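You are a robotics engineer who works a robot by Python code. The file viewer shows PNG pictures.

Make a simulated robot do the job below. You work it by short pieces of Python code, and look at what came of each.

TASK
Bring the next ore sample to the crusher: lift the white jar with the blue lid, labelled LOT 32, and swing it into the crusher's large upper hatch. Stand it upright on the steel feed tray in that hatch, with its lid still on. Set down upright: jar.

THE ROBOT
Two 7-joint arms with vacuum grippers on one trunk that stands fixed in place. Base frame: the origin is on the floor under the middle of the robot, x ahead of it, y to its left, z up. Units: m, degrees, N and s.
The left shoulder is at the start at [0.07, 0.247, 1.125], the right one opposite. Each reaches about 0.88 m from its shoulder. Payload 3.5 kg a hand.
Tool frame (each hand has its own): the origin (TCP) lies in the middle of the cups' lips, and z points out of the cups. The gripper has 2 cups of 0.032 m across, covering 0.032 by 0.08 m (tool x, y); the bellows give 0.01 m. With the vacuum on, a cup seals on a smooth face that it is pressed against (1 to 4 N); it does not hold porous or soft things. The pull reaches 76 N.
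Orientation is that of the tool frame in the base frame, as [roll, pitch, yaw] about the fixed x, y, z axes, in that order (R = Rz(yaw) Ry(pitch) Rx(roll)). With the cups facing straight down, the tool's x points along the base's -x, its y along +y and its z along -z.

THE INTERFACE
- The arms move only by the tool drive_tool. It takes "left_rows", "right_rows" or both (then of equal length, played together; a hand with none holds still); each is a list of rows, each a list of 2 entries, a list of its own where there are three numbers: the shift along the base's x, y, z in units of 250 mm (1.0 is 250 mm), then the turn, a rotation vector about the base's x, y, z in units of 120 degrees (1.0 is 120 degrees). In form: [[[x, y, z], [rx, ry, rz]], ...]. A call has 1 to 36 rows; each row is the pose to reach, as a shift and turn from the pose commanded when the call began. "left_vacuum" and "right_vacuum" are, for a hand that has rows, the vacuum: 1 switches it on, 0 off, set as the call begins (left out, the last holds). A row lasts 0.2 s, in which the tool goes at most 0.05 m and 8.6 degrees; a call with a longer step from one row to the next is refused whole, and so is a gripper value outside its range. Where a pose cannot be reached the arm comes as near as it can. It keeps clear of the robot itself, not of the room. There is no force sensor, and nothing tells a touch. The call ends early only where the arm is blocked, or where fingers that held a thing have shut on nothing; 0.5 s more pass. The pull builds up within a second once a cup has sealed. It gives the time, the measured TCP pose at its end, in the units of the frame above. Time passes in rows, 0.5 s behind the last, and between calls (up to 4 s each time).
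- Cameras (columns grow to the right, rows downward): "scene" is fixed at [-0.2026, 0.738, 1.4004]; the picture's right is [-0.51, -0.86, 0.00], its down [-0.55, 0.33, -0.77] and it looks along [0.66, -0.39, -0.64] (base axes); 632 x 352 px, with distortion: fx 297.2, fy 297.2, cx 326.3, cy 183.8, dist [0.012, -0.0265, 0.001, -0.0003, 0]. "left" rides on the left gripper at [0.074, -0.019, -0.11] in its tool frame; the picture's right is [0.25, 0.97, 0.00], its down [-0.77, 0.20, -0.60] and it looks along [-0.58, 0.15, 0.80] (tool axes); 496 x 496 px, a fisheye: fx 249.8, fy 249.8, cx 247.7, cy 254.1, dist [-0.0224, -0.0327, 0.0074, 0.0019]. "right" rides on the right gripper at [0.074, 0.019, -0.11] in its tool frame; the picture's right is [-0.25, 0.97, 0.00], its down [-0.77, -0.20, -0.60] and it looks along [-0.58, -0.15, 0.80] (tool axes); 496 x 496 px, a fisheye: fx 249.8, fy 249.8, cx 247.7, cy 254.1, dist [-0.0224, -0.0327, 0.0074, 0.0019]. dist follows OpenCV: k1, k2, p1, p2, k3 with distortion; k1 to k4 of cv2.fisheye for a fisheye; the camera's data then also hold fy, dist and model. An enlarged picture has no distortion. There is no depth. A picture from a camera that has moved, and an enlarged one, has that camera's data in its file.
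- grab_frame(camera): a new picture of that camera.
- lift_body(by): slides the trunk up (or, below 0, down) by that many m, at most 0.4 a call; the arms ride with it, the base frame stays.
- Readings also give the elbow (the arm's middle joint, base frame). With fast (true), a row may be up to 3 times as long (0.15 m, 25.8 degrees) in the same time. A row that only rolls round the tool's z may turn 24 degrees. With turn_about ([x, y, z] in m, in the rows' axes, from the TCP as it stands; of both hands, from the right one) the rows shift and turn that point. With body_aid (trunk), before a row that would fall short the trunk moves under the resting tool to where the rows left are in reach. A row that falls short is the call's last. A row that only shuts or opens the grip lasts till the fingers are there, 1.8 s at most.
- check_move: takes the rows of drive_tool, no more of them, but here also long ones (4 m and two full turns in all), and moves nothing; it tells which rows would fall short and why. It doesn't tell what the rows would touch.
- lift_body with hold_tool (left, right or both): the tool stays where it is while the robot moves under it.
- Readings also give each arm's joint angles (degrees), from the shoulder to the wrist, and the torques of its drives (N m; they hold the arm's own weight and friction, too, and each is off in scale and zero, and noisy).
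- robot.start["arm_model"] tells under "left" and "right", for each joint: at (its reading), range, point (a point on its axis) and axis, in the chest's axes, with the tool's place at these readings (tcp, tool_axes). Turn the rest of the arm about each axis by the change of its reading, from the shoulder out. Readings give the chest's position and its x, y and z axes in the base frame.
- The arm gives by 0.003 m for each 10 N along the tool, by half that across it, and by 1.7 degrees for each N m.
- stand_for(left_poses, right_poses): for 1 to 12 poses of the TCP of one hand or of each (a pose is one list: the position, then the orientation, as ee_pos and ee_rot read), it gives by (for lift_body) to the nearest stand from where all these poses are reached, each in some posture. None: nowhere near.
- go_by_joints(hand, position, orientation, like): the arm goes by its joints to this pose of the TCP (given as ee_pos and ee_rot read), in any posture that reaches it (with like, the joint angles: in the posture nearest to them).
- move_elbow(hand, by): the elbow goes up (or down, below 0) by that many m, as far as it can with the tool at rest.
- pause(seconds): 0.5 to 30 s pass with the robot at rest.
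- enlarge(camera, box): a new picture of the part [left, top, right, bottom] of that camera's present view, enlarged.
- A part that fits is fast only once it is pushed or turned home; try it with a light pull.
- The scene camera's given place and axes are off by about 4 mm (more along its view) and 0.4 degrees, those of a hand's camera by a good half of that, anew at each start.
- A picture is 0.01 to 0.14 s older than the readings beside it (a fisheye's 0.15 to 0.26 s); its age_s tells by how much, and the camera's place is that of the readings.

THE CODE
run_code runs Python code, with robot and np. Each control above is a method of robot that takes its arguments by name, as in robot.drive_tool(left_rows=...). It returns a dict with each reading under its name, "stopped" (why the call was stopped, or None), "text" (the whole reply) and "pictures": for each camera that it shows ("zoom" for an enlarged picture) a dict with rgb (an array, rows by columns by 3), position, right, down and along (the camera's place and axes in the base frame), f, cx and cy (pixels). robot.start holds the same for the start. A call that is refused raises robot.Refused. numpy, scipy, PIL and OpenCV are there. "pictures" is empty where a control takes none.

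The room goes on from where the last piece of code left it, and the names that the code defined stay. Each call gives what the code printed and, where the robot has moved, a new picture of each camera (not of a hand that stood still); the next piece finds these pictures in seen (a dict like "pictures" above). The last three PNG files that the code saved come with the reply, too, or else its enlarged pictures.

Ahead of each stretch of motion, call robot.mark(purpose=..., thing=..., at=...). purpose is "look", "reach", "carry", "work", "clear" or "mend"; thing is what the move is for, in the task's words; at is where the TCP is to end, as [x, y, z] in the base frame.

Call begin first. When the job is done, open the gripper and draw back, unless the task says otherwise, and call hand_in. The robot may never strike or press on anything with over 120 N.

Request:
begin()

```text
The code runs in /workdir/runs/start0.
clock: 0.0
left_ee_pos: [0.4368, 0.4607, 1.187]
left_ee_rot: [180.0, 0.0, 179.9]
left_joint angles: [160.3, -4.7, -55.0, 99.1, -49.2, -64.2, -6.5]
left_joint torques: [11.06, -4.63, -2.49, -5.98, -0.13, -0.18, 0.12]
left_elbow: [0.2089, 0.2415, 1.4564]
right_ee_pos: [0.4558, 0.0663, 1.1869]
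right_ee_rot: [-180.0, 0.0, 180.0]
right_joint angles: [151.5, -9.7, 63.4, 77.9, 66.2, -66.1, -2.7]
right_joint torques: [13.56, 8.74, 2.88, -5.98, 0.0, -0.06, 0.05]
right_elbow: [0.2509, -0.1592, 1.4205]
trunk travel left (down, up): [-0.621, 0.219]
chest position: [0.0145, 0.0007, 1.1278]
chest axes: [[0.9999, -0.0002, -0.013], [0.0002, 1.0, 0.0002], [0.013, -0.0002, 0.9999]]
at 0 s; pictures: scene, right, left
```

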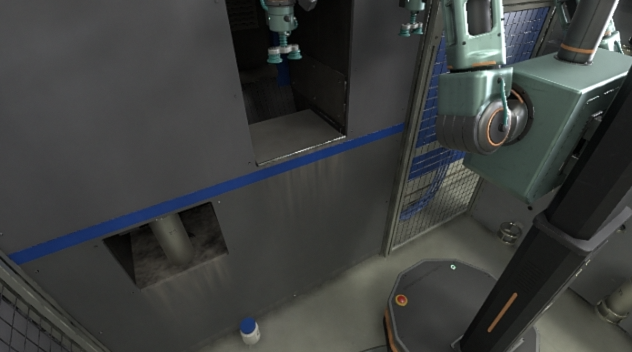

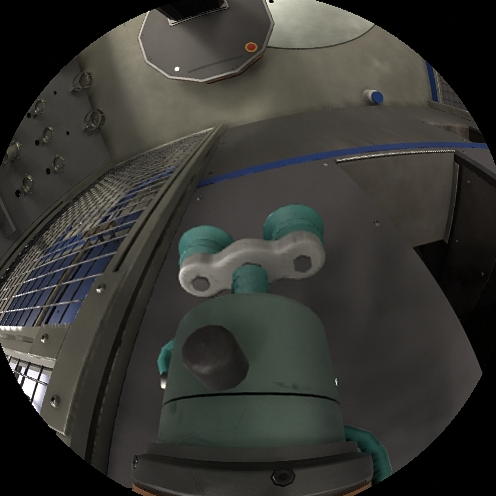

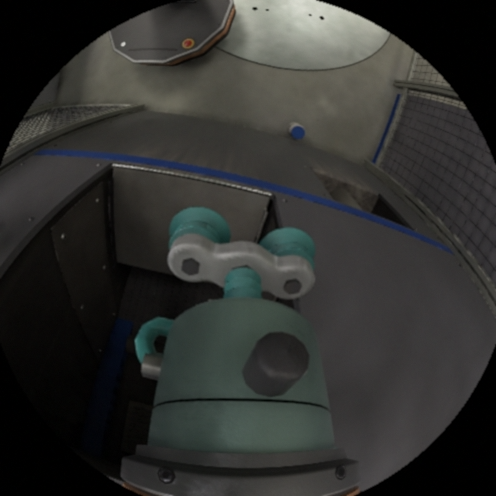

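```python
import json
s=robot.start
for k,v in s.items():
    if k not in('pictures','text'): print(k, v)
for c,p in s['pictures'].items():
    print(c,{k:v for k,v in p.items() if k!='rgb'})
z=robot.enlarge(camera='scene',box=[215,300,285,352])
print({k:v for k,v in z['pictures']['zoom'].items() if k!='rgb'}, z['pictures']['zoom']['rgb'].shape)
z2=robot.enlarge(camera='scene',box=[200,0,400,190])
```

```text
stopped None
clock 0.0
left_ee_pos [0.4368, 0.4607, 1.187]
left_ee_rot [180.0, 0.0, 179.9]
left_joint angles [160.3, -4.7, -55.0, 99.1, -49.2, -64.2, -6.5]
left_joint torques [11.06, -4.63, -2.49, -5.98, -0.13, -0.18, 0.12]
left_elbow [0.2089, 0.2415, 1.4564]
right_ee_pos [0.4558, 0.0663, 1.1869]
right_ee_rot [-180.0, 0.0, 180.0]
right_joint angles [151.5, -9.7, 63.4, 77.9, 66.2, -66.1, -2.7]
right_joint torques [13.56, 8.74, 2.88, -5.98, 0.0, -0.06, 0.05]
right_elbow [0.2509, -0.1592, 1.4205]
trunk travel left (down, up) [-0.621, 0.219]
chest position [0.0145, 0.0007, 1.1278]
chest axes [[0.9999, -0.0002, -0.013], [0.0002, 1.0, 0.0002], [0.013, -0.0002, 0.9999]]
arm_model {'left': {'at': [160.3, -4.66, -54.97, 99.1, -49.23, -64.22, -6.46], 'range': [[-66.0, 170.0], [-23.0, 147.0], [-147.0, 147.0], [2.0, 144.0], [-84.0, 84.0], [-115.0, 115.0], [-172.0, 172.0]], 'point': [[0.0554, 0.1744, -0.0016], [0.0554, 0.247, -0.0016], [0.0901, 0.2383, 0.0994], [0.1886, 0.2433, 0.3313], [0.3309, 0.4545, 0.2901], [0.4013, 0.4624, 0.2581], [0.4027, 0.4624, 0.2032]], 'axis': [[0.0, -1.0, 0.0002], [-0.9458, 0.0001, 0.3249], [-0.3238, 0.0811, -0.9426], [-0.7593, 0.5722, 0.31], [0.409, 0.049, 0.9112], [0.1125, -0.9936, 0.003], [-0.0256, 0.0001, 0.9997]], 'slides': [False, False, False, False, False, False, False], 'tcp': [0.4061, 0.4624, 0.0682], 'tool_axes': [[-0.9997, -0.0001, -0.0256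], [-0.0001, 1.0, -0.0001], [0.0256, -0.0001, -0.9997]]}, 'right': {'at': [151.48, -9.74, 63.37, 77.93, 66.23, -66.08, -2.73], 'range': [[-66.0, 170.0], [-23.0, 147.0], [-147.0, 147.0], [2.0, 144.0], [-84.0, 84.0], [-115.0, 115.0], [-172.0, 172.0]], 'point': [[0.0554, -0.174, -0.0015], [0.0554, -0.2465, -0.0015], [0.1046, -0.2283, 0.0919], [0.2296, -0.1586, 0.2993], [0.3477, 0.0705, 0.2889], [0.4194, 0.0671, 0.2593], [0.4209, 0.0671, 0.2043]], 'axis': [[0.0, -1.0, 0.0002], [0.8848, -0.0001, -0.466], [0.4593, 0.1693, 0.872], [-0.8262, 0.4419, 0.3493], [-0.3809, 0.0186, -0.9244], [-0.0468, -0.9989, -0.0008], [0.0263, -0.0004, -0.9997]], 'slides': [False, False, False, False, False, False, False], 'tcp': [0.4244, 0.0671, 0.0693], 'tool_axes': [[-0.9997, -0.0008, -0.0263], [-0.0008, 1.0, -0.0004], [0.0263, -0.0004, -0.9997]]}}
scene {'position': array([-0.2026,  0.738 ,  1.4004]), 'right': array([-0.5122, -0.8589,  0.    ]), 'down': array([-0.5525,  0.3295, -0.7656]), 'along': array([ 0.6576, -0.3921, -0.6433]), 'f': 297.2, 'cx': 326.3, 'cy': 183.8, 'fy': 297.2, 'dist': array([ 0.012 , -0.0265,  0.001 , -0.0003,  0.    ]), 'model': 'radial', 'age_s': 0.027}
right {'position': array([0.3812, 0.0832, 1.2979]), 'right': array([ 2.512e-01,  9.679e-01, -2.000e-04]), 'down': array([ 0.7713, -0.2001,  0.6042]), 'along': array([ 0.5847, -0.152 , -0.7968]), 'f': 249.8, 'cx': 247.7, 'cy': 254.1, 'fy': 249.8, 'dist': array([-0.0224, -0.0327,  0.0074,  0.0019]), 'model': 'fisheye', 'age_s': 0.237}
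left {'position': array([0.3628, 0.4412, 1.2962]), 'right': array([-0.2524,  0.9676,  0.001 ]), 'down': array([0.7718, 0.2007, 0.6034]), 'along': array([ 0.5837,  0.1531, -0.7975]), 'f': 249.8, 'cx': 247.7, 'cy': 254.1, 'fy': 249.8, 'dist': array([-0.0224, -0.0327,  0.0074,  0.0019]), 'model': 'fisheye', 'age_s': 0.174}
{'position': array([-0.2026,  0.738 ,  1.4004]), 'right': array([-0.5122, -0.8589,  0.    ]), 'down': array([-0.5525,  0.3295, -0.7656]), 'along': array([ 0.6576, -0.3921, -0.6433]), 'f': 2005.7, 'cx': 830.0, 'cy': -782.1, 'age_s': 0.027} (351, 632, 3)
at 0 s; pictures: 002_zoom.png, 003_zoom.png
```

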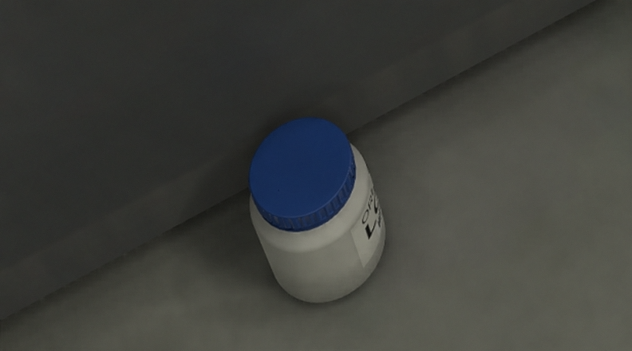

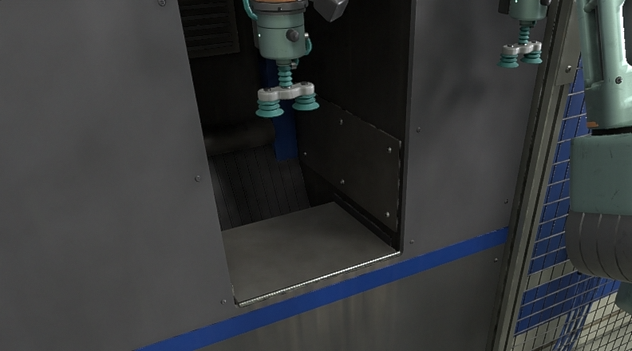

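```python
import cv2
from PIL import Image
def ray(p,u,v):
    f=p['f'];fy=p.get('fy',f)
    K=np.array([[f,0,p['cx']],[0,fy,p['cy']],[0,0,1.]])
    pt=np.array([[[u,v]]],float)
    m=p.get('model')
    if m=='fisheye': n=cv2.fisheye.undistortPoints(pt,K,np.array(p['dist'],float))[0,0]
    elif m=='radial': n=cv2.undistortPoints(pt,K,np.array(p['dist'],float))[0,0]
    else: n=[(u-p['cx'])/f,(v-p['cy'])/fy]
    d=n[0]*np.array(p['right'])+n[1]*np.array(p['down'])+np.array(p['along'])
    return np.array(p['position']),d/np.linalg.norm(d)
def tri(rs):
    A=np.zeros((3,3));b=np.zeros(3)
    for o,d in rs:
        M=np.eye(3)-np.outer(d,d);A+=M;b+=M@o
    x=np.linalg.solve(A,b)
    return x,[float(np.linalg.norm(np.cross(x-o,d))) for o,d in rs]
def plane(r,ax,val):
    o,d=r;return o+d*(val-o[ax])/d[ax]
def proj(p,X):
    X=np.atleast_2d(X).astype(float)-np.array(p['position'])
    C=np.stack([X@np.array(p['right']),X@np.array(p['down']),X@np.array(p['along'])],1)
    f=p['f'];fy=p.get('fy',f)
    K=np.array([[f,0,p['cx']],[0,fy,p['cy']],[0,0,1.]])
    m=p.get('model')
    if m=='fisheye':
        r=np.hypot(C[:,0],C[:,1]);th=np.arctan2(r,C[:,2]);k=p['dist']
        td=th*(1+k[0]*th**2+k[1]*th**4+k[2]*th**6+k[3]*th**8)
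        return np.stack([f*td*C[:,0]/r+p['cx'],fy*td*C[:,1]/r+p['cy']],1)
    d=np.array(p['dist'],float) if m=='radial' else np.zeros(5)
    return cv2.projectPoints(C,np.zeros(3),np.zeros(3),K,d)[0][:,0]
Z={}
def zoom(name,cam,box):
    p=robot.enlarge(camera=cam,box=box)['pictures']['zoom'];Z[name]=p
    Image.fromarray(p['rgb']).save(name+'.png');return p
Z['sj']=z['pictures']['zoom'];Z['sh']=z2['pictures']['zoom']
zoom('lj','left',[272,106,322,156])
zoom('rj','right',[350,72,400,122])
zoom('lh','left',[80,120,320,360])
for k in Z: print(k,Z[k]['rgb'].shape,{a:b for a,b in Z[k].items() if a!='rgb'})
```

```text
sj (351, 632, 3) {'position': array([-0.2026,  0.738 ,  1.4004]), 'right': array([-0.5122, -0.8589,  0.    ]), 'down': array([-0.5525,  0.3295, -0.7656]), 'along': array([ 0.6576, -0.3921, -0.6433]), 'f': 2005.7, 'cx': 830.0, 'cy': -782.1, 'age_s': 0.027}
sh (351, 632, 3) {'position': array([-0.2026,  0.738 ,  1.4004]), 'right': array([-0.5122, -0.8589,  0.    ]), 'down': array([-0.5525,  0.3295, -0.7656]), 'along': array([ 0.6576, -0.3921, -0.6433]), 'f': 547.3, 'cx': 364.5, 'cy': 339.6, 'age_s': 0.027}
lj (496, 496, 3) {'position': array([0.3628, 0.4412, 1.2962]), 'right': array([-0.2524,  0.9676,  0.001 ]), 'down': array([0.7718, 0.2007, 0.6034]), 'along': array([ 0.5837,  0.1531, -0.7975]), 'f': 1672.8, 'cx': -138.4, 'cy': 1195.0, 'age_s': 0.174}
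rj (496, 496, 3) {'position': array([0.3812, 0.0832, 1.2979]), 'right': array([ 2.512e-01,  9.679e-01, -2.000e-04]), 'down': array([ 0.7713, -0.2001,  0.6042]), 'along': array([ 0.5847, -0.152 , -0.7968]), 'f': 913.0, 'cx': -429.8, 'cy': 1079.8, 'age_s': 0.237}
lh (496, 496, 3) {'position': array([0.3628, 0.4412, 1.2962]), 'right': array([-0.2524,  0.9676,  0.001 ]), 'down': array([0.7718, 0.2007, 0.6034]), 'along': array([ 0.5837,  0.1531, -0.7975]), 'f': 370.8, 'cx': 364.0, 'cy': 285.5, 'age_s': 0.174}
at 0 s; pictures: lj.png, rj.png, lh.png
```

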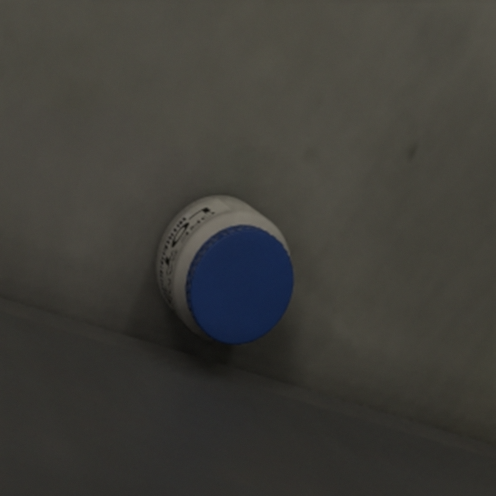

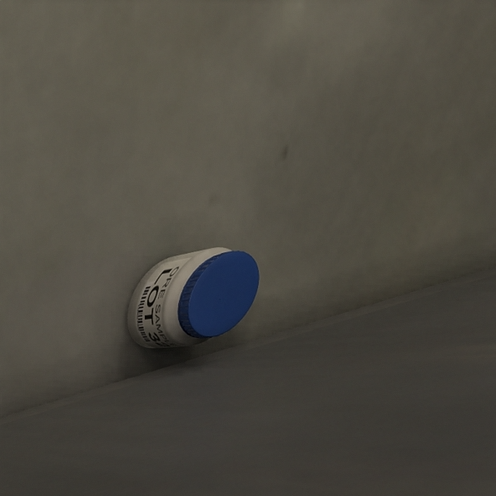

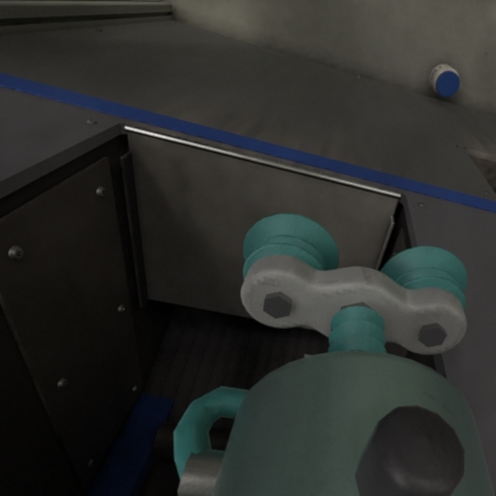

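```python
rs=[ray(Z['sj'],301,167),ray(Z['lj'],242,287),ray(Z['rj'],224,294)]
lid,e=tri(rs);print(lid,e)
for a,b in((0,1),(0,2),(1,2)): print(tri([rs[a],rs[b]]))
for nm,pts in (('sj',[(250,180),(353,153),(310,117),(292,217)]),('lj',[(191,295),(294,278),(245,230),(235,345)])):
    print([plane(ray(Z[nm],*q),2,lid[2]).round(4) for q in pts])
zoom('st','scene',[240,90,360,180])
zoom('rt','right',[325,135,485,260])
zoom('lt','left',[95,150,185,290])
```

```text
[0.47416261 0.72242959 0.11636501] [0.0035494462264787498, 0.004217910904037494, 0.0026803667234003297]
(array([0.47772012, 0.72292769, 0.10898911]), [0.0031868417471851767, 0.0031868417471854677])
(array([0.47316947, 0.72438733, 0.11739226]), [0.0022320846257291313, 0.0022320846257292827])
(array([0.472037  , 0.71417063, 0.13338792]), [0.0017555085513811112, 0.0017555085513810283])
[array([0.4844, 0.7562, 0.1164]), array([0.4673, 0.6941, 0.1164]), array([0.5038, 0.7097, 0.1164]), array([0.4487, 0.741 , 0.1164])]
[array([0.4877, 0.689 , 0.1164]), array([0.4626, 0.7479, 0.1164]), array([0.4458, 0.7081, 0.1164]), array([0.5073, 0.7267, 0.1164])]
at 0 s; pictures: st.png, rt.png, lt.png
```

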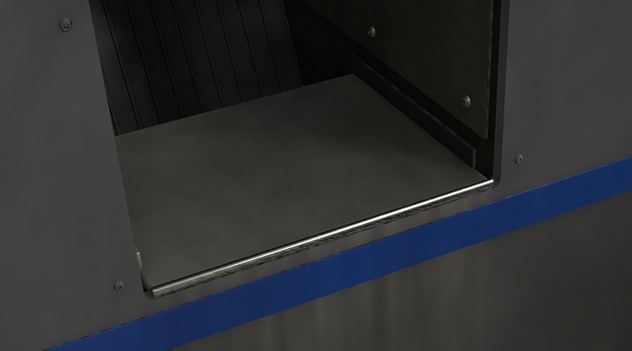

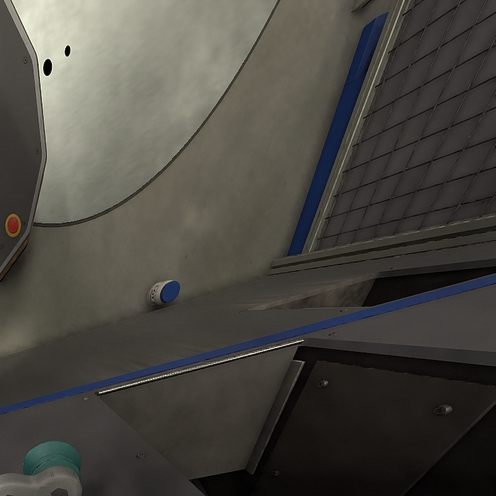

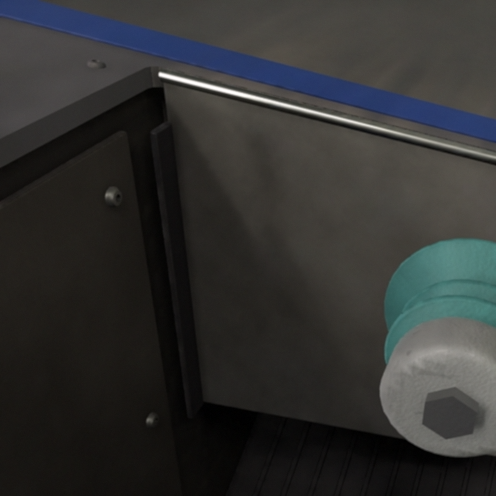

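```python
def T(*a):
    x,e=tri([ray(Z[n],u,v) for n,u,v in a]);return x.round(4),np.round(e,4)
print('lip right end',T(('st',493,182),('lt',159,75),('rt',99,393)))
print('lip left end',T(('st',153,293),('lh',401,196),('rt',303,341)))
print('tray back right',T(('st',354,73),('lt',203,403)))
print('rail front top right',T(('st',474,150),('lt',165,125)))
print('bolt wall right',T(('st',519,159),('lt',95,64),('rt',85,399)))
print('bolt side',T(('st',465,101),('lt',113,196)))
print('bolt side2',T(('st',372,32),('lt',152,420)))
print('bolt wall left',T(('st',118,286),('lh',420,205),('rt',331,334)))
print('rail left front',T(('st',137,251),('rt',300,362),('lh',393,216)))
zoom('stop','scene',[200,0,380,100])
zoom('sj2','scene',[228,312,272,350])
zoom('rj2','right',[358,84,390,112])
```

```text
lip right end (array([0.5353, 0.2157, 0.8599]), array([0.0042, 0.004 , 0.0013]))
lip left end (array([0.5356, 0.5383, 0.8577]), array([0.0024, 0.0035, 0.0017]))
tray back right (array([0.798 , 0.2151, 0.8541]), array([0.0041, 0.0041]))
rail front top right (array([0.5543, 0.2268, 0.8853]), array([0.0022, 0.0022]))
bolt wall right (array([0.5344, 0.188 , 0.874 ]), array([0.0048, 0.0035, 0.0016]))
bolt side (array([0.5916, 0.2107, 0.9132]), array([0.0045, 0.0045]))
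bolt side2 (array([0.7707, 0.2067, 0.9081]), array([0.0045, 0.0045]))
bolt wall left (array([0.5338, 0.5625, 0.8728]), array([0.0046, 0.0049, 0.0036]))
rail left front (array([0.5619, 0.5342, 0.8754]), array([0.0075, 0.0015, 0.0063]))
at 0 s; pictures: stop.png, sj2.png, rj2.png
```

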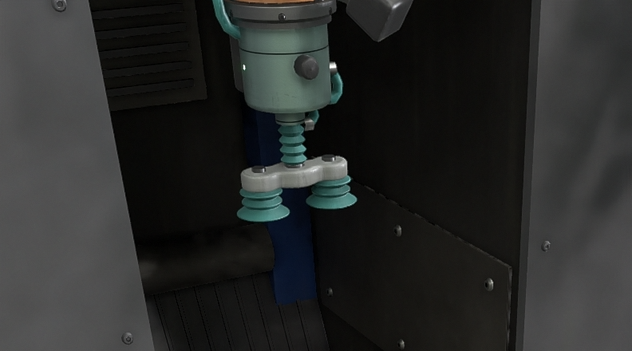

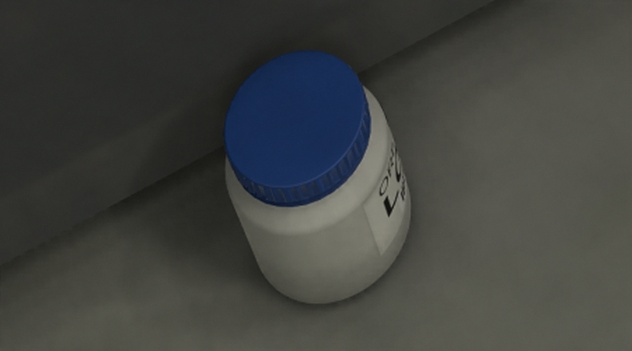

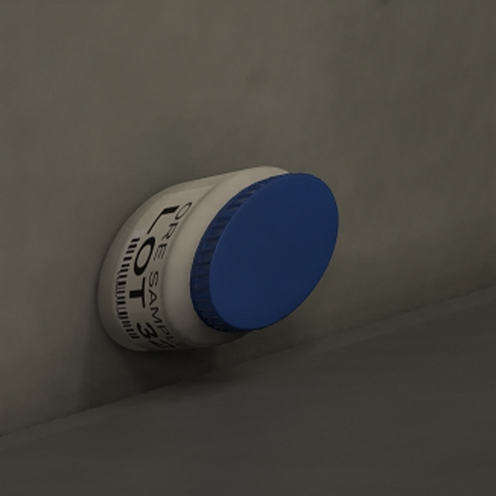

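```python
from scipy.spatial.transform import Rotation as Rot
P=s['pictures']
print('wall foot',[plane(ray(Z['sj'],*q),2,0).round(3) for q in((0,320),(600,0))],[plane(ray(Z['lj'],*q),2,0).round(3) for q in((0,297),(495,447))],[plane(ray(Z['rj'],*q),2,0).round(3) for q in((0,417),(495,268))])
print('hatch edge top in scene',plane(ray(P['scene'],353,0),0,.535),plane(ray(P['scene'],224,0),0,.535))
print('right cam',[plane(ray(P['right'],*q),0,.535).round(3) for q in((414,248),(450,310),(482,373))])
print('jar bottom', plane(ray(Z['sj2'],320,304),2,0), plane(ray(Z['sj2'],410,215),2,0), plane(ray(Z['lj'],215,195),2,0), plane(ray(Z['lj'],156,262),2,0))
for yaw in (180,135,120,90):
    R=Rot.from_euler('xyz',[180,0,yaw],degrees=True).as_matrix()
    tcp=lid-0.024*R[:,1]
    print(yaw,R[:,0].round(2),R[:,1].round(2),tcp.round(3))
    r=robot.stand_for(left_poses=[[*(tcp-[0,0,.015]),180,0,yaw],[*(tcp+[0,0,.1]),180,0,yaw]]);print(r['text'])
    tcp=np.array([.65,.377,.97])-0.024*R[:,1]
    r=robot.stand_for(left_poses=[[*tcp,180,0,yaw],[*(tcp+[-.2,0,.05]),180,0,yaw]]);print(r['text'])
im=P['right']['rgb'].astype(float);im=(255*(im/255)**0.5).astype(np.uint8)
Image.fromarray(im).resize((992,992)).save('rb.png')
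im=P['left']['rgb'].astype(float);im=(255*(im/255)**0.5).astype(np.uint8)
Image.fromarray(im).resize((992,992)).save('lb.png')
im=P['scene']['rgb'].astype(float);im=(255*(im/255)**0.6).astype(np.uint8)
Image.fromarray(im).resize((1264,704),Image.LANCZOS).save('sb.png')
```

```text
wall foot [array([0.542, 0.928, 0.   ]), array([0.542, 0.492, 0.   ])] [array([0.534, 0.586, 0.   ]), array([0.537, 0.963, 0.   ])] [array([0.531, 0.555, 0.   ]), array([0.53 , 1.062, 0.   ])]
hatch edge top in scene [0.535      0.21710365 1.2695192 ] [0.535      0.54971306 1.29469511]
right cam [array([0.535, 0.21 , 1.134]), array([0.535, 0.206, 1.214]), array([0.535, 0.209, 1.278])]
jar bottom [4.45452401e-01 7.44378658e-01 2.22044605e-16] [0.46255391 0.69184019 0.        ] [0.44002927 0.70708767 0.        ] [4.87187885e-01 6.82922707e-01 2.22044605e-16]
180 [-1.  0.  0.] [0. 1. 0.] [0.474 0.698 0.116]
by: -0.6
by: 0.0
135 [-0.71  0.71  0.  ] [0.71 0.71 0.  ] [0.457 0.705 0.116]
by: -0.6
by: 0.0
120 [-0.5   0.87  0.  ] [0.87 0.5  0.  ] [0.453 0.71  0.116]
by: -0.6
by: 0.0
90 [0. 1. 0.] [ 1. -0.  0.] [0.45  0.722 0.116]
by: -0.6
by: 0.0
at 0 s; pictures: scene, rb.png, lb.png, sb.png
```

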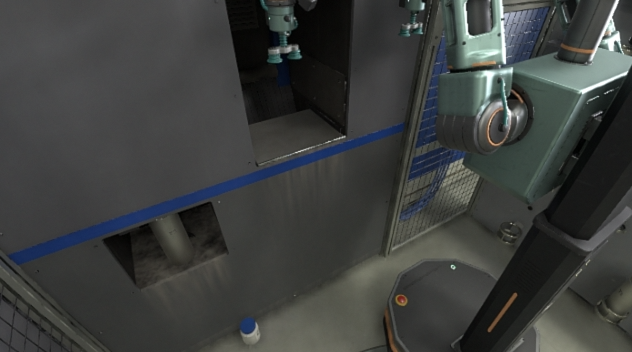

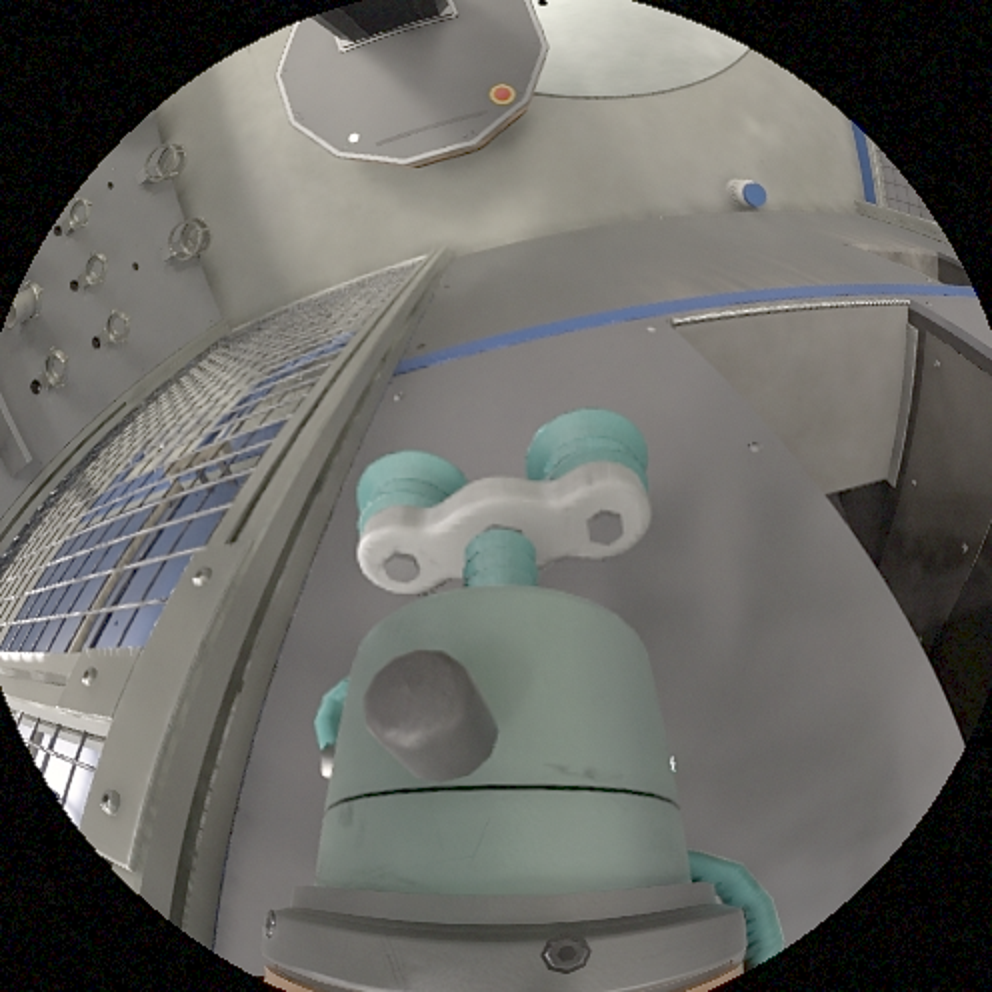

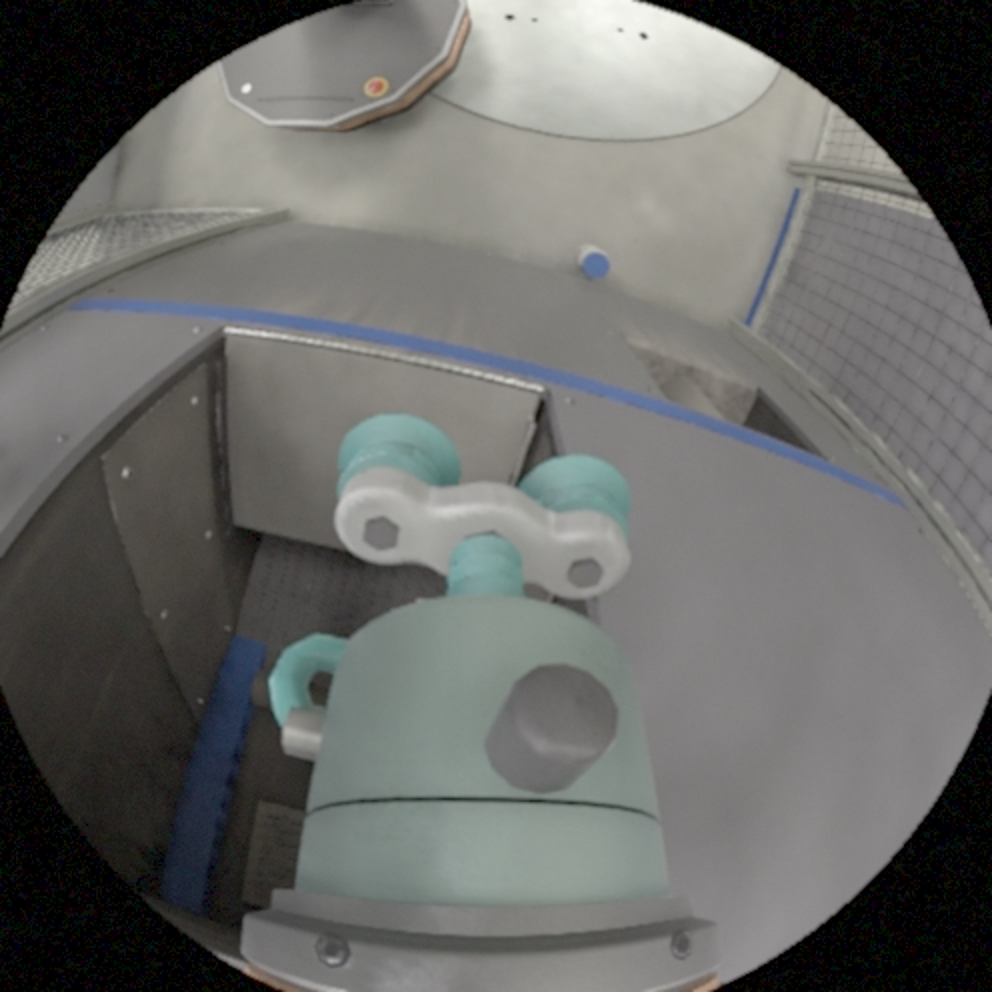

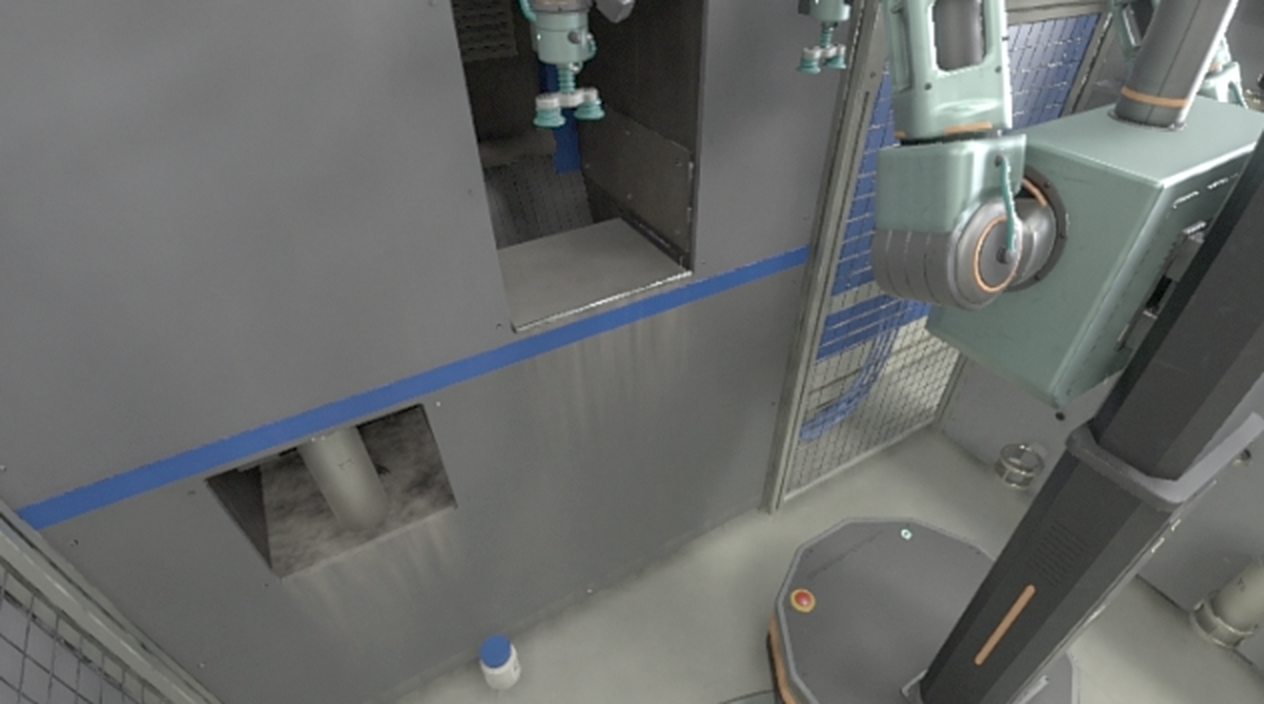

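```python
def mkrows(dps,drs=None):
    if drs is None: drs=np.zeros((len(dps),3))
    return [[[float(a) for a in np.array(p)/0.25],[float(a) for a in np.array(r)/120]] for p,r in zip(dps,drs)]
def ease(n):
    t=np.arange(1,n+1)/n;return t*t*(3-2*t)
p0=np.array(s['left_ee_pos'])-[0,0,.6]
g=np.array([.457,.705,.105])
e=ease(20)
r=robot.check_move(left_rows=mkrows(np.outer(e,g-p0),np.outer(e,[0,0,-45])));print(r['text'])
print('post',plane(ray(P['scene'],385,256),2,0),plane(ray(P['right'],222,124),2,0))
```

```text
every row is in reach
post [ 5.11228179e-01 -7.56348328e-02 -2.22044605e-16] [ 0.50174256 -0.08270062  0.        ]
at 0 s; pictures: scene
```

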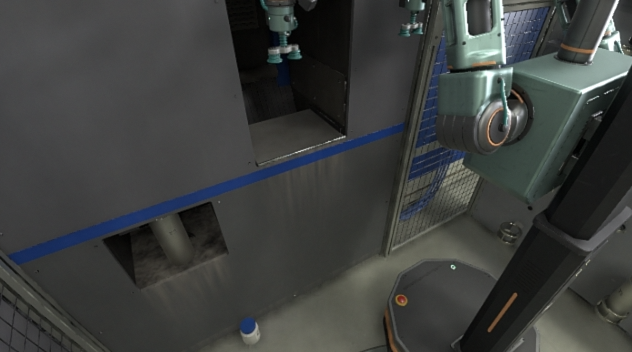

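```python
robot.mark(purpose='reach',thing='white jar with the blue lid, LOT 32',at=[0.457,0.705,0.116])
r=robot.lift_body(by=-0.2);print(r['text'])
F1={c:robot.grab_frame(camera=c)['pictures'][c] for c in('left','right','scene')}
zoom('arm1','scene',[220,0,470,140])
zoom('lt2','left',[30,150,200,330])
zoom('lt3','left',[250,170,400,330])
```

```text
clock: 3.0
left_ee_pos: [0.4371, 0.4611, 0.9866]
left_ee_rot: [180.0, 0.0, 179.9]
left_joint angles: [160.2, -4.4, -54.5, 98.7, -49.0, -64.3, -6.2]
left_joint torques: [10.76, -4.23, -2.49, -5.89, -0.15, -0.17, 0.14]
left_elbow: [0.2085, 0.2459, 1.2574]
right_ee_pos: [0.4548, 0.0668, 0.989]
right_ee_rot: [-180.0, 0.0, -179.9]
right_joint angles: [151.5, -10.0, 62.8, 77.6, 65.9, -66.4, -2.9]
right_joint torques: [13.88, 9.04, 2.89, -5.57, 0.03, -0.01, -0.01]
right_elbow: [0.2475, -0.1569, 1.2283]
trunk travel left (down, up): [-0.421, 0.419]
chest position: [0.0119, -0.0017, 0.9284]
chest axes: [[0.9999, 0.0, -0.0131], [0.0, 1.0, 0.0004], [0.0131, -0.0004, 0.9999]]
at 3 s; pictures: scene, right, left, arm1.png, lt2.png, lt3.png
```

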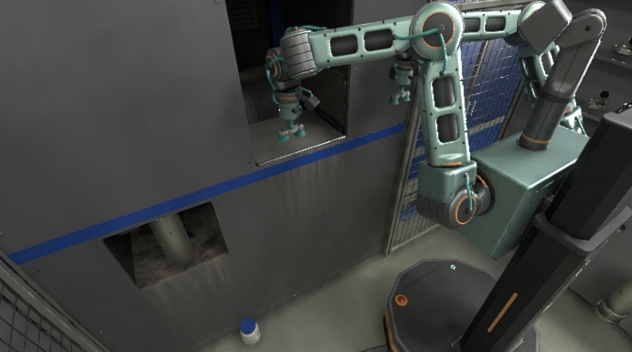

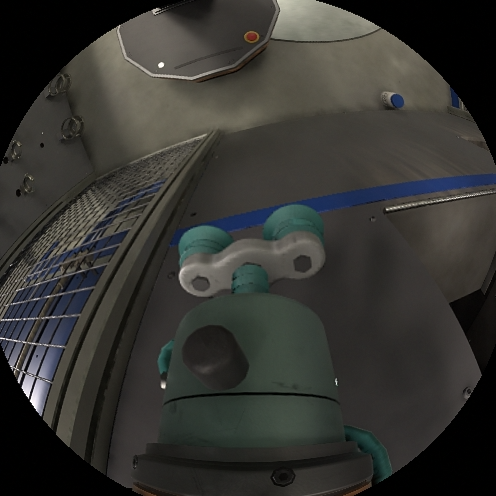

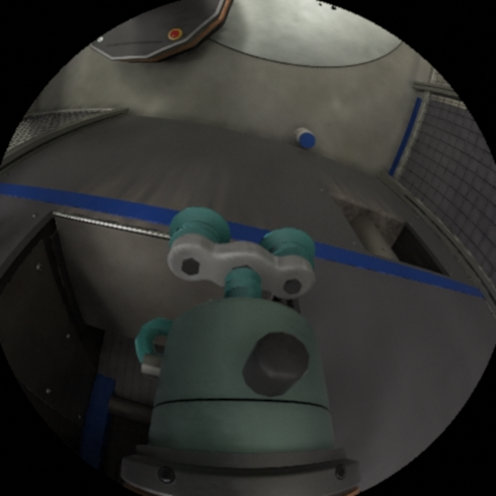

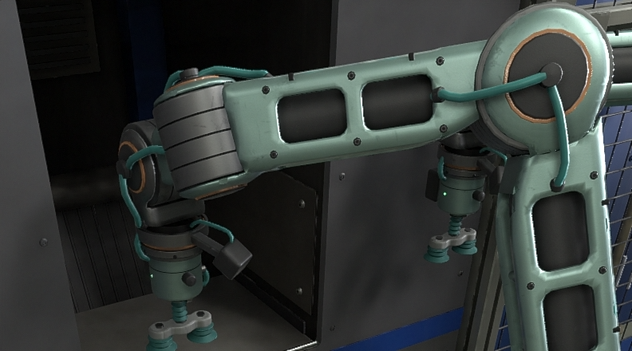

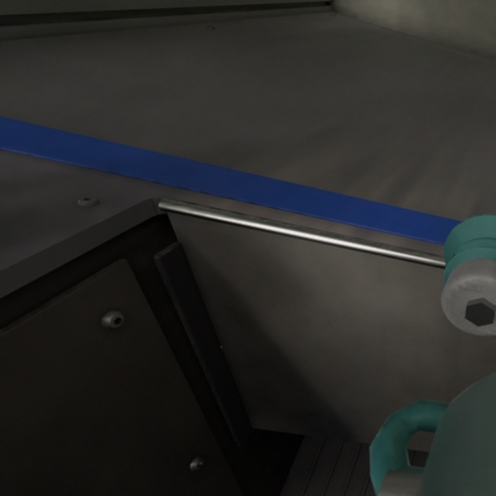

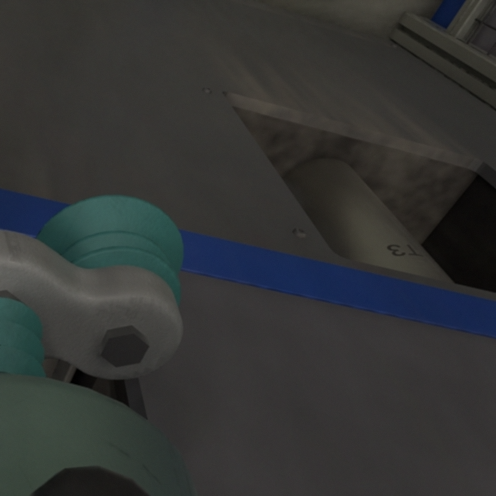

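```python
print('lip right end',T(('lt',159,75),('lt2',160,205)), T(('lt',159,75),('lt2',160,205),('rt',99,393)))
print('tray back right',T(('lt',203,403),('lt2',252,428)),T(('st',354,73),('lt',203,403),('lt2',252,428)))
print('bolt wall right',T(('lt',95,64),('lt2',87,202)))
print('bolt side',T(('lt2',113,320),('lt',113,196)))
print('bolt side2',T(('lt2',197,464),('lt',152,420)))
def bright(n,g=0.55,sc=2):
    im=Z[n]['rgb'].astype(float);im=(255*(im/255)**g).astype(np.uint8)
    Image.fromarray(im).resize((im.shape[1]*sc,im.shape[0]*sc),Image.LANCZOS).save(n+'.png')
zoom('rt2','right',[365,185,480,315]);bright('rt2')
zoom('sc1','scene',[250,105,360,170]);bright('sc1',0.8)
bright('lt2')
```

```text
lip right end (array([0.536 , 0.2114, 0.8598]), array([0.0004, 0.0004])) (array([0.5335, 0.2143, 0.8636]), array([0.0011, 0.0009, 0.0008]))
tray back right (array([0.7935, 0.2127, 0.8568]), array([0.0001, 0.0001])) (array([0.7957, 0.2146, 0.8556]), array([0.0056, 0.0027, 0.0029]))
bolt wall right (array([0.532 , 0.1869, 0.8772]), array([0.0005, 0.0005]))
bolt side (array([0.5923, 0.2054, 0.9114]), array([0.0008, 0.0008]))
bolt side2 (array([0.7663, 0.2052, 0.9113]), array([0.0008, 0.0008]))
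at 3 s; pictures: rt2.png, sc1.png, lt2.png
```

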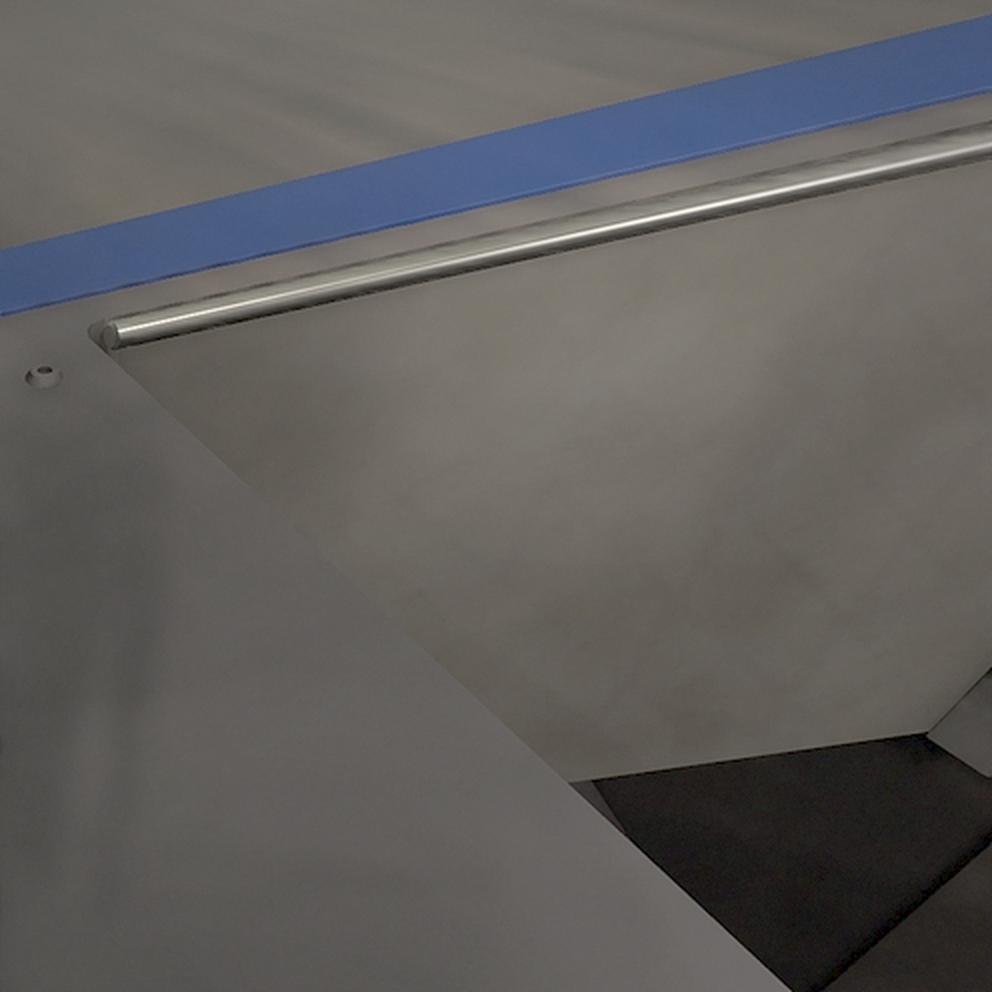

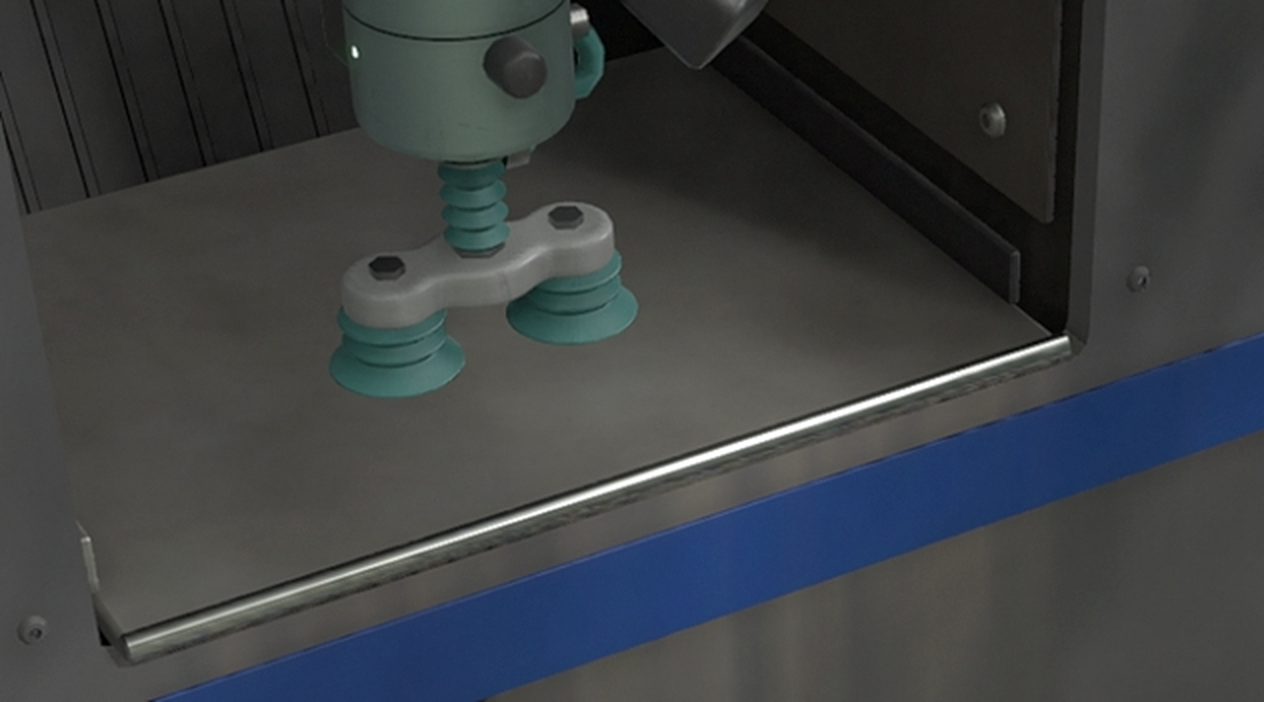

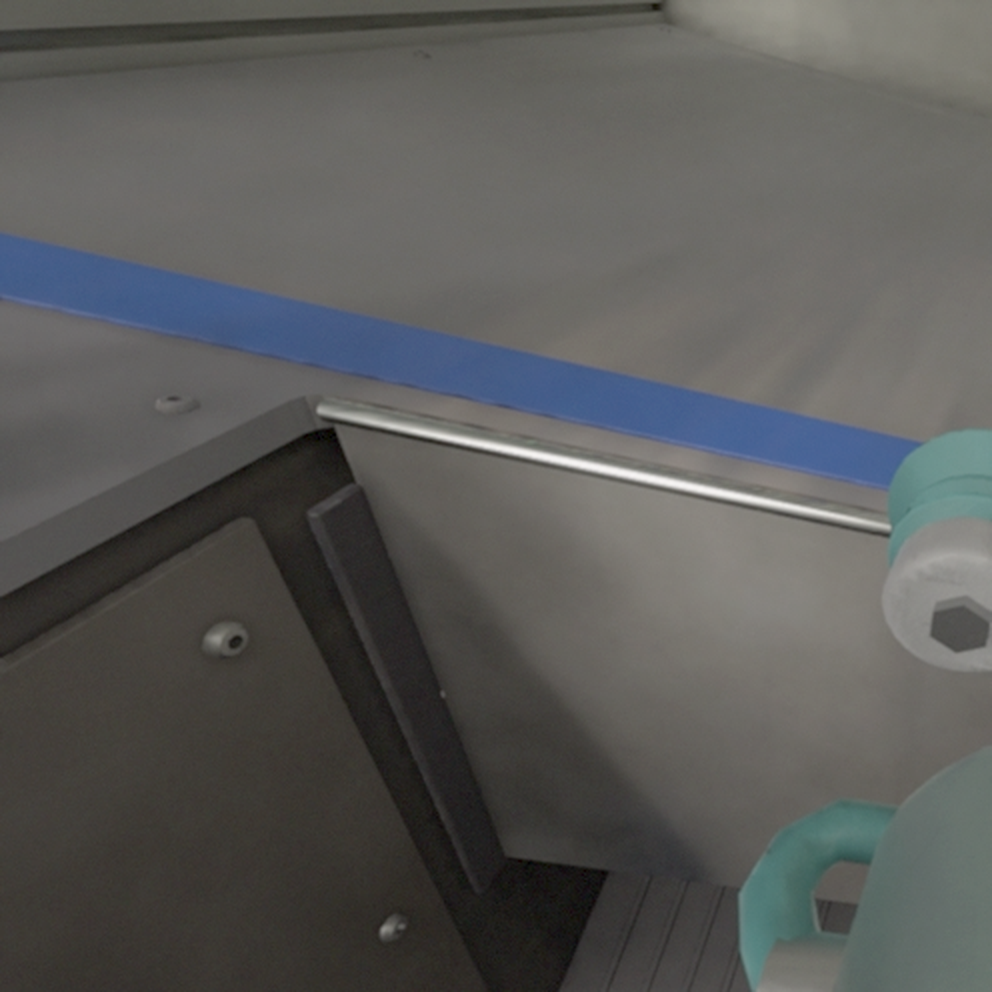

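```python
print('rail foot front',T(('lt',171,123),('lt2',180,243),('sc1',507,151)))
r=robot.lift_body(by=-0.4);print(r['text'])
assert r['stopped'] is None
p0=np.array(r['left_ee_pos'])
R0=Rot.from_euler('xyz',r['left_ee_rot'],degrees=True)
Rg=Rot.from_euler('xyz',[180,0,135],degrees=True)
rv=(Rg*R0.inv()).as_rotvec(degrees=True)
g=np.array([.456,.703,.175])
e=ease(18)
rows=mkrows(np.outer(e,g-p0),np.outer(e,rv))
c=robot.check_move(left_rows=rows+mkrows([g-p0-[0,0,.07]],[rv]));print(c['text'])
if 'every row is in reach' in c['text']:
    r=robot.drive_tool(left_rows=rows);print(r['text'])
    zoom('lg','left',[170,130,370,330])
    zoom('sg','scene',[200,260,320,352])
```

```text
rail foot front (array([0.5626, 0.219 , 0.8623]), array([0.0027, 0.0014, 0.0041]))
clock: 8.4
left_ee_pos: [0.4359, 0.461, 0.5871]
left_ee_rot: [180.0, -0.1, 179.9]
left_joint angles: [159.9, -4.0, -53.9, 97.9, -48.9, -64.5, -5.7]
left_joint torques: [10.69, -5.13, -2.7, -5.77, -0.17, -0.08, 0.09]
left_elbow: [0.2105, 0.249, 0.8526]
right_ee_pos: [0.4533, 0.066, 0.5878]
right_ee_rot: [-180.0, 0.0, 180.0]
right_joint angles: [151.3, -10.4, 62.0, 76.7, 65.9, -66.8, -3.7]
right_joint torques: [13.08, 9.45, 3.64, -5.44, -0.05, 0.0, 0.12]
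right_elbow: [0.2484, -0.1553, 0.8238]
trunk travel left (down, up): [-0.021, 0.819]
chest position: [0.0067, -0.0013, 0.5274]
chest axes: [[0.9999, 0.0, -0.013], [0.0, 1.0, 0.0003], [0.013, -0.0003, 0.9999]]
every row is in reach
clock: 12.5
left_ee_pos: [0.4567, 0.7065, 0.1741]
left_ee_rot: [-179.8, 0.0, 135.1]
left_joint angles: [102.2, 38.0, -44.7, 57.2, -46.7, -33.9, -59.8]
left_joint torques: [15.36, -3.26, -3.25, -4.04, -0.07, -0.22, 0.17]
left_elbow: [0.3364, 0.4845, 0.5627]
right_ee_pos: [0.4534, 0.0662, 0.5873]
right_ee_rot: [-180.0, 0.0, 180.0]
right_joint angles: [151.3, -10.3, 62.1, 76.8, 65.9, -66.7, -3.6]
right_joint torques: [13.66, 8.62, 3.21, -6.06, -0.06, -0.06, 0.04]
right_elbow: [0.2488, -0.1544, 0.823]
left joints allow a turn about the tool's z of: [150.0, -320.0]
trunk travel left (down, up): [-0.021, 0.819]
chest position: [0.0068, -0.0011, 0.5274]
chest axes: [[0.9999, 0.0, -0.0131], [0.0, 1.0, 0.0], [0.0131, 0.0, 0.9999]]
at 12 s; pictures: scene, right, left, lg.png, sg.png
```

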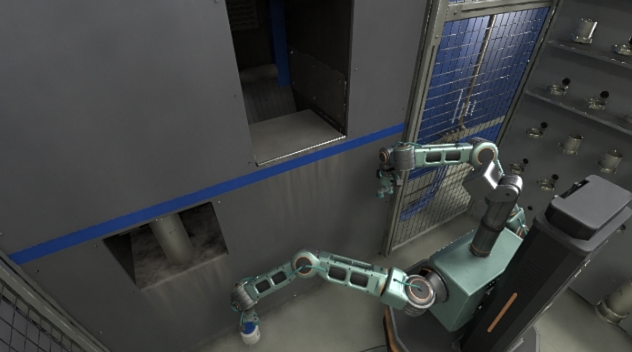

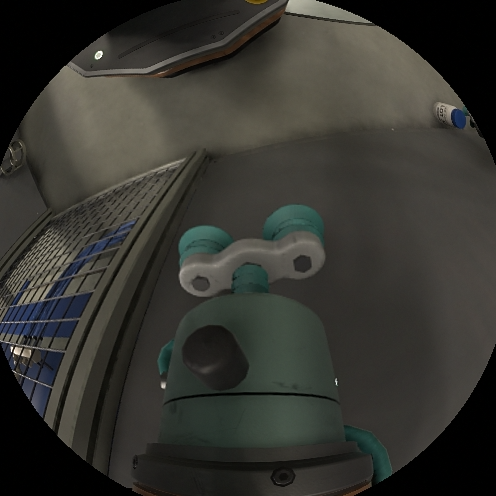

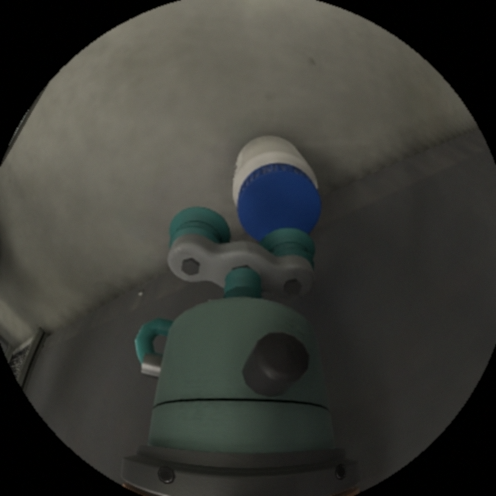

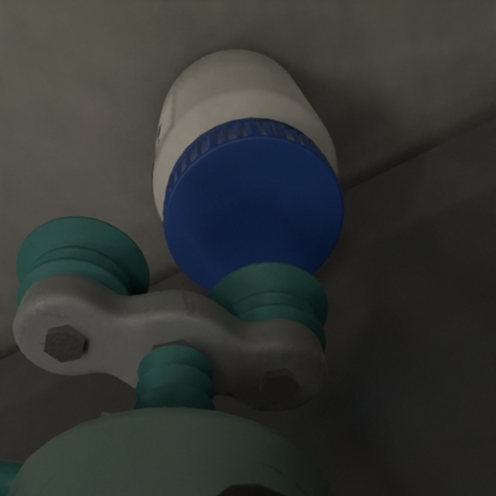

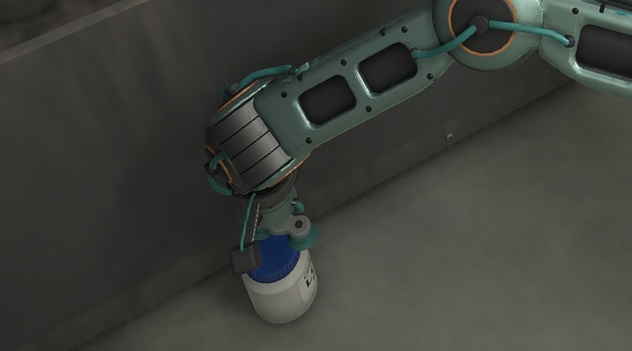

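```python
zoom('lg2','left',[225,125,335,250]);bright('lg2',0.7)
zoom('rg','right',[428,90,482,140]);bright('rg',0.7)
zoom('sg2','scene',[228,305,272,350]);bright('sg2',0.7)
```

```text
at 12 s; pictures: lg2.png, rg.png, sg2.png
```

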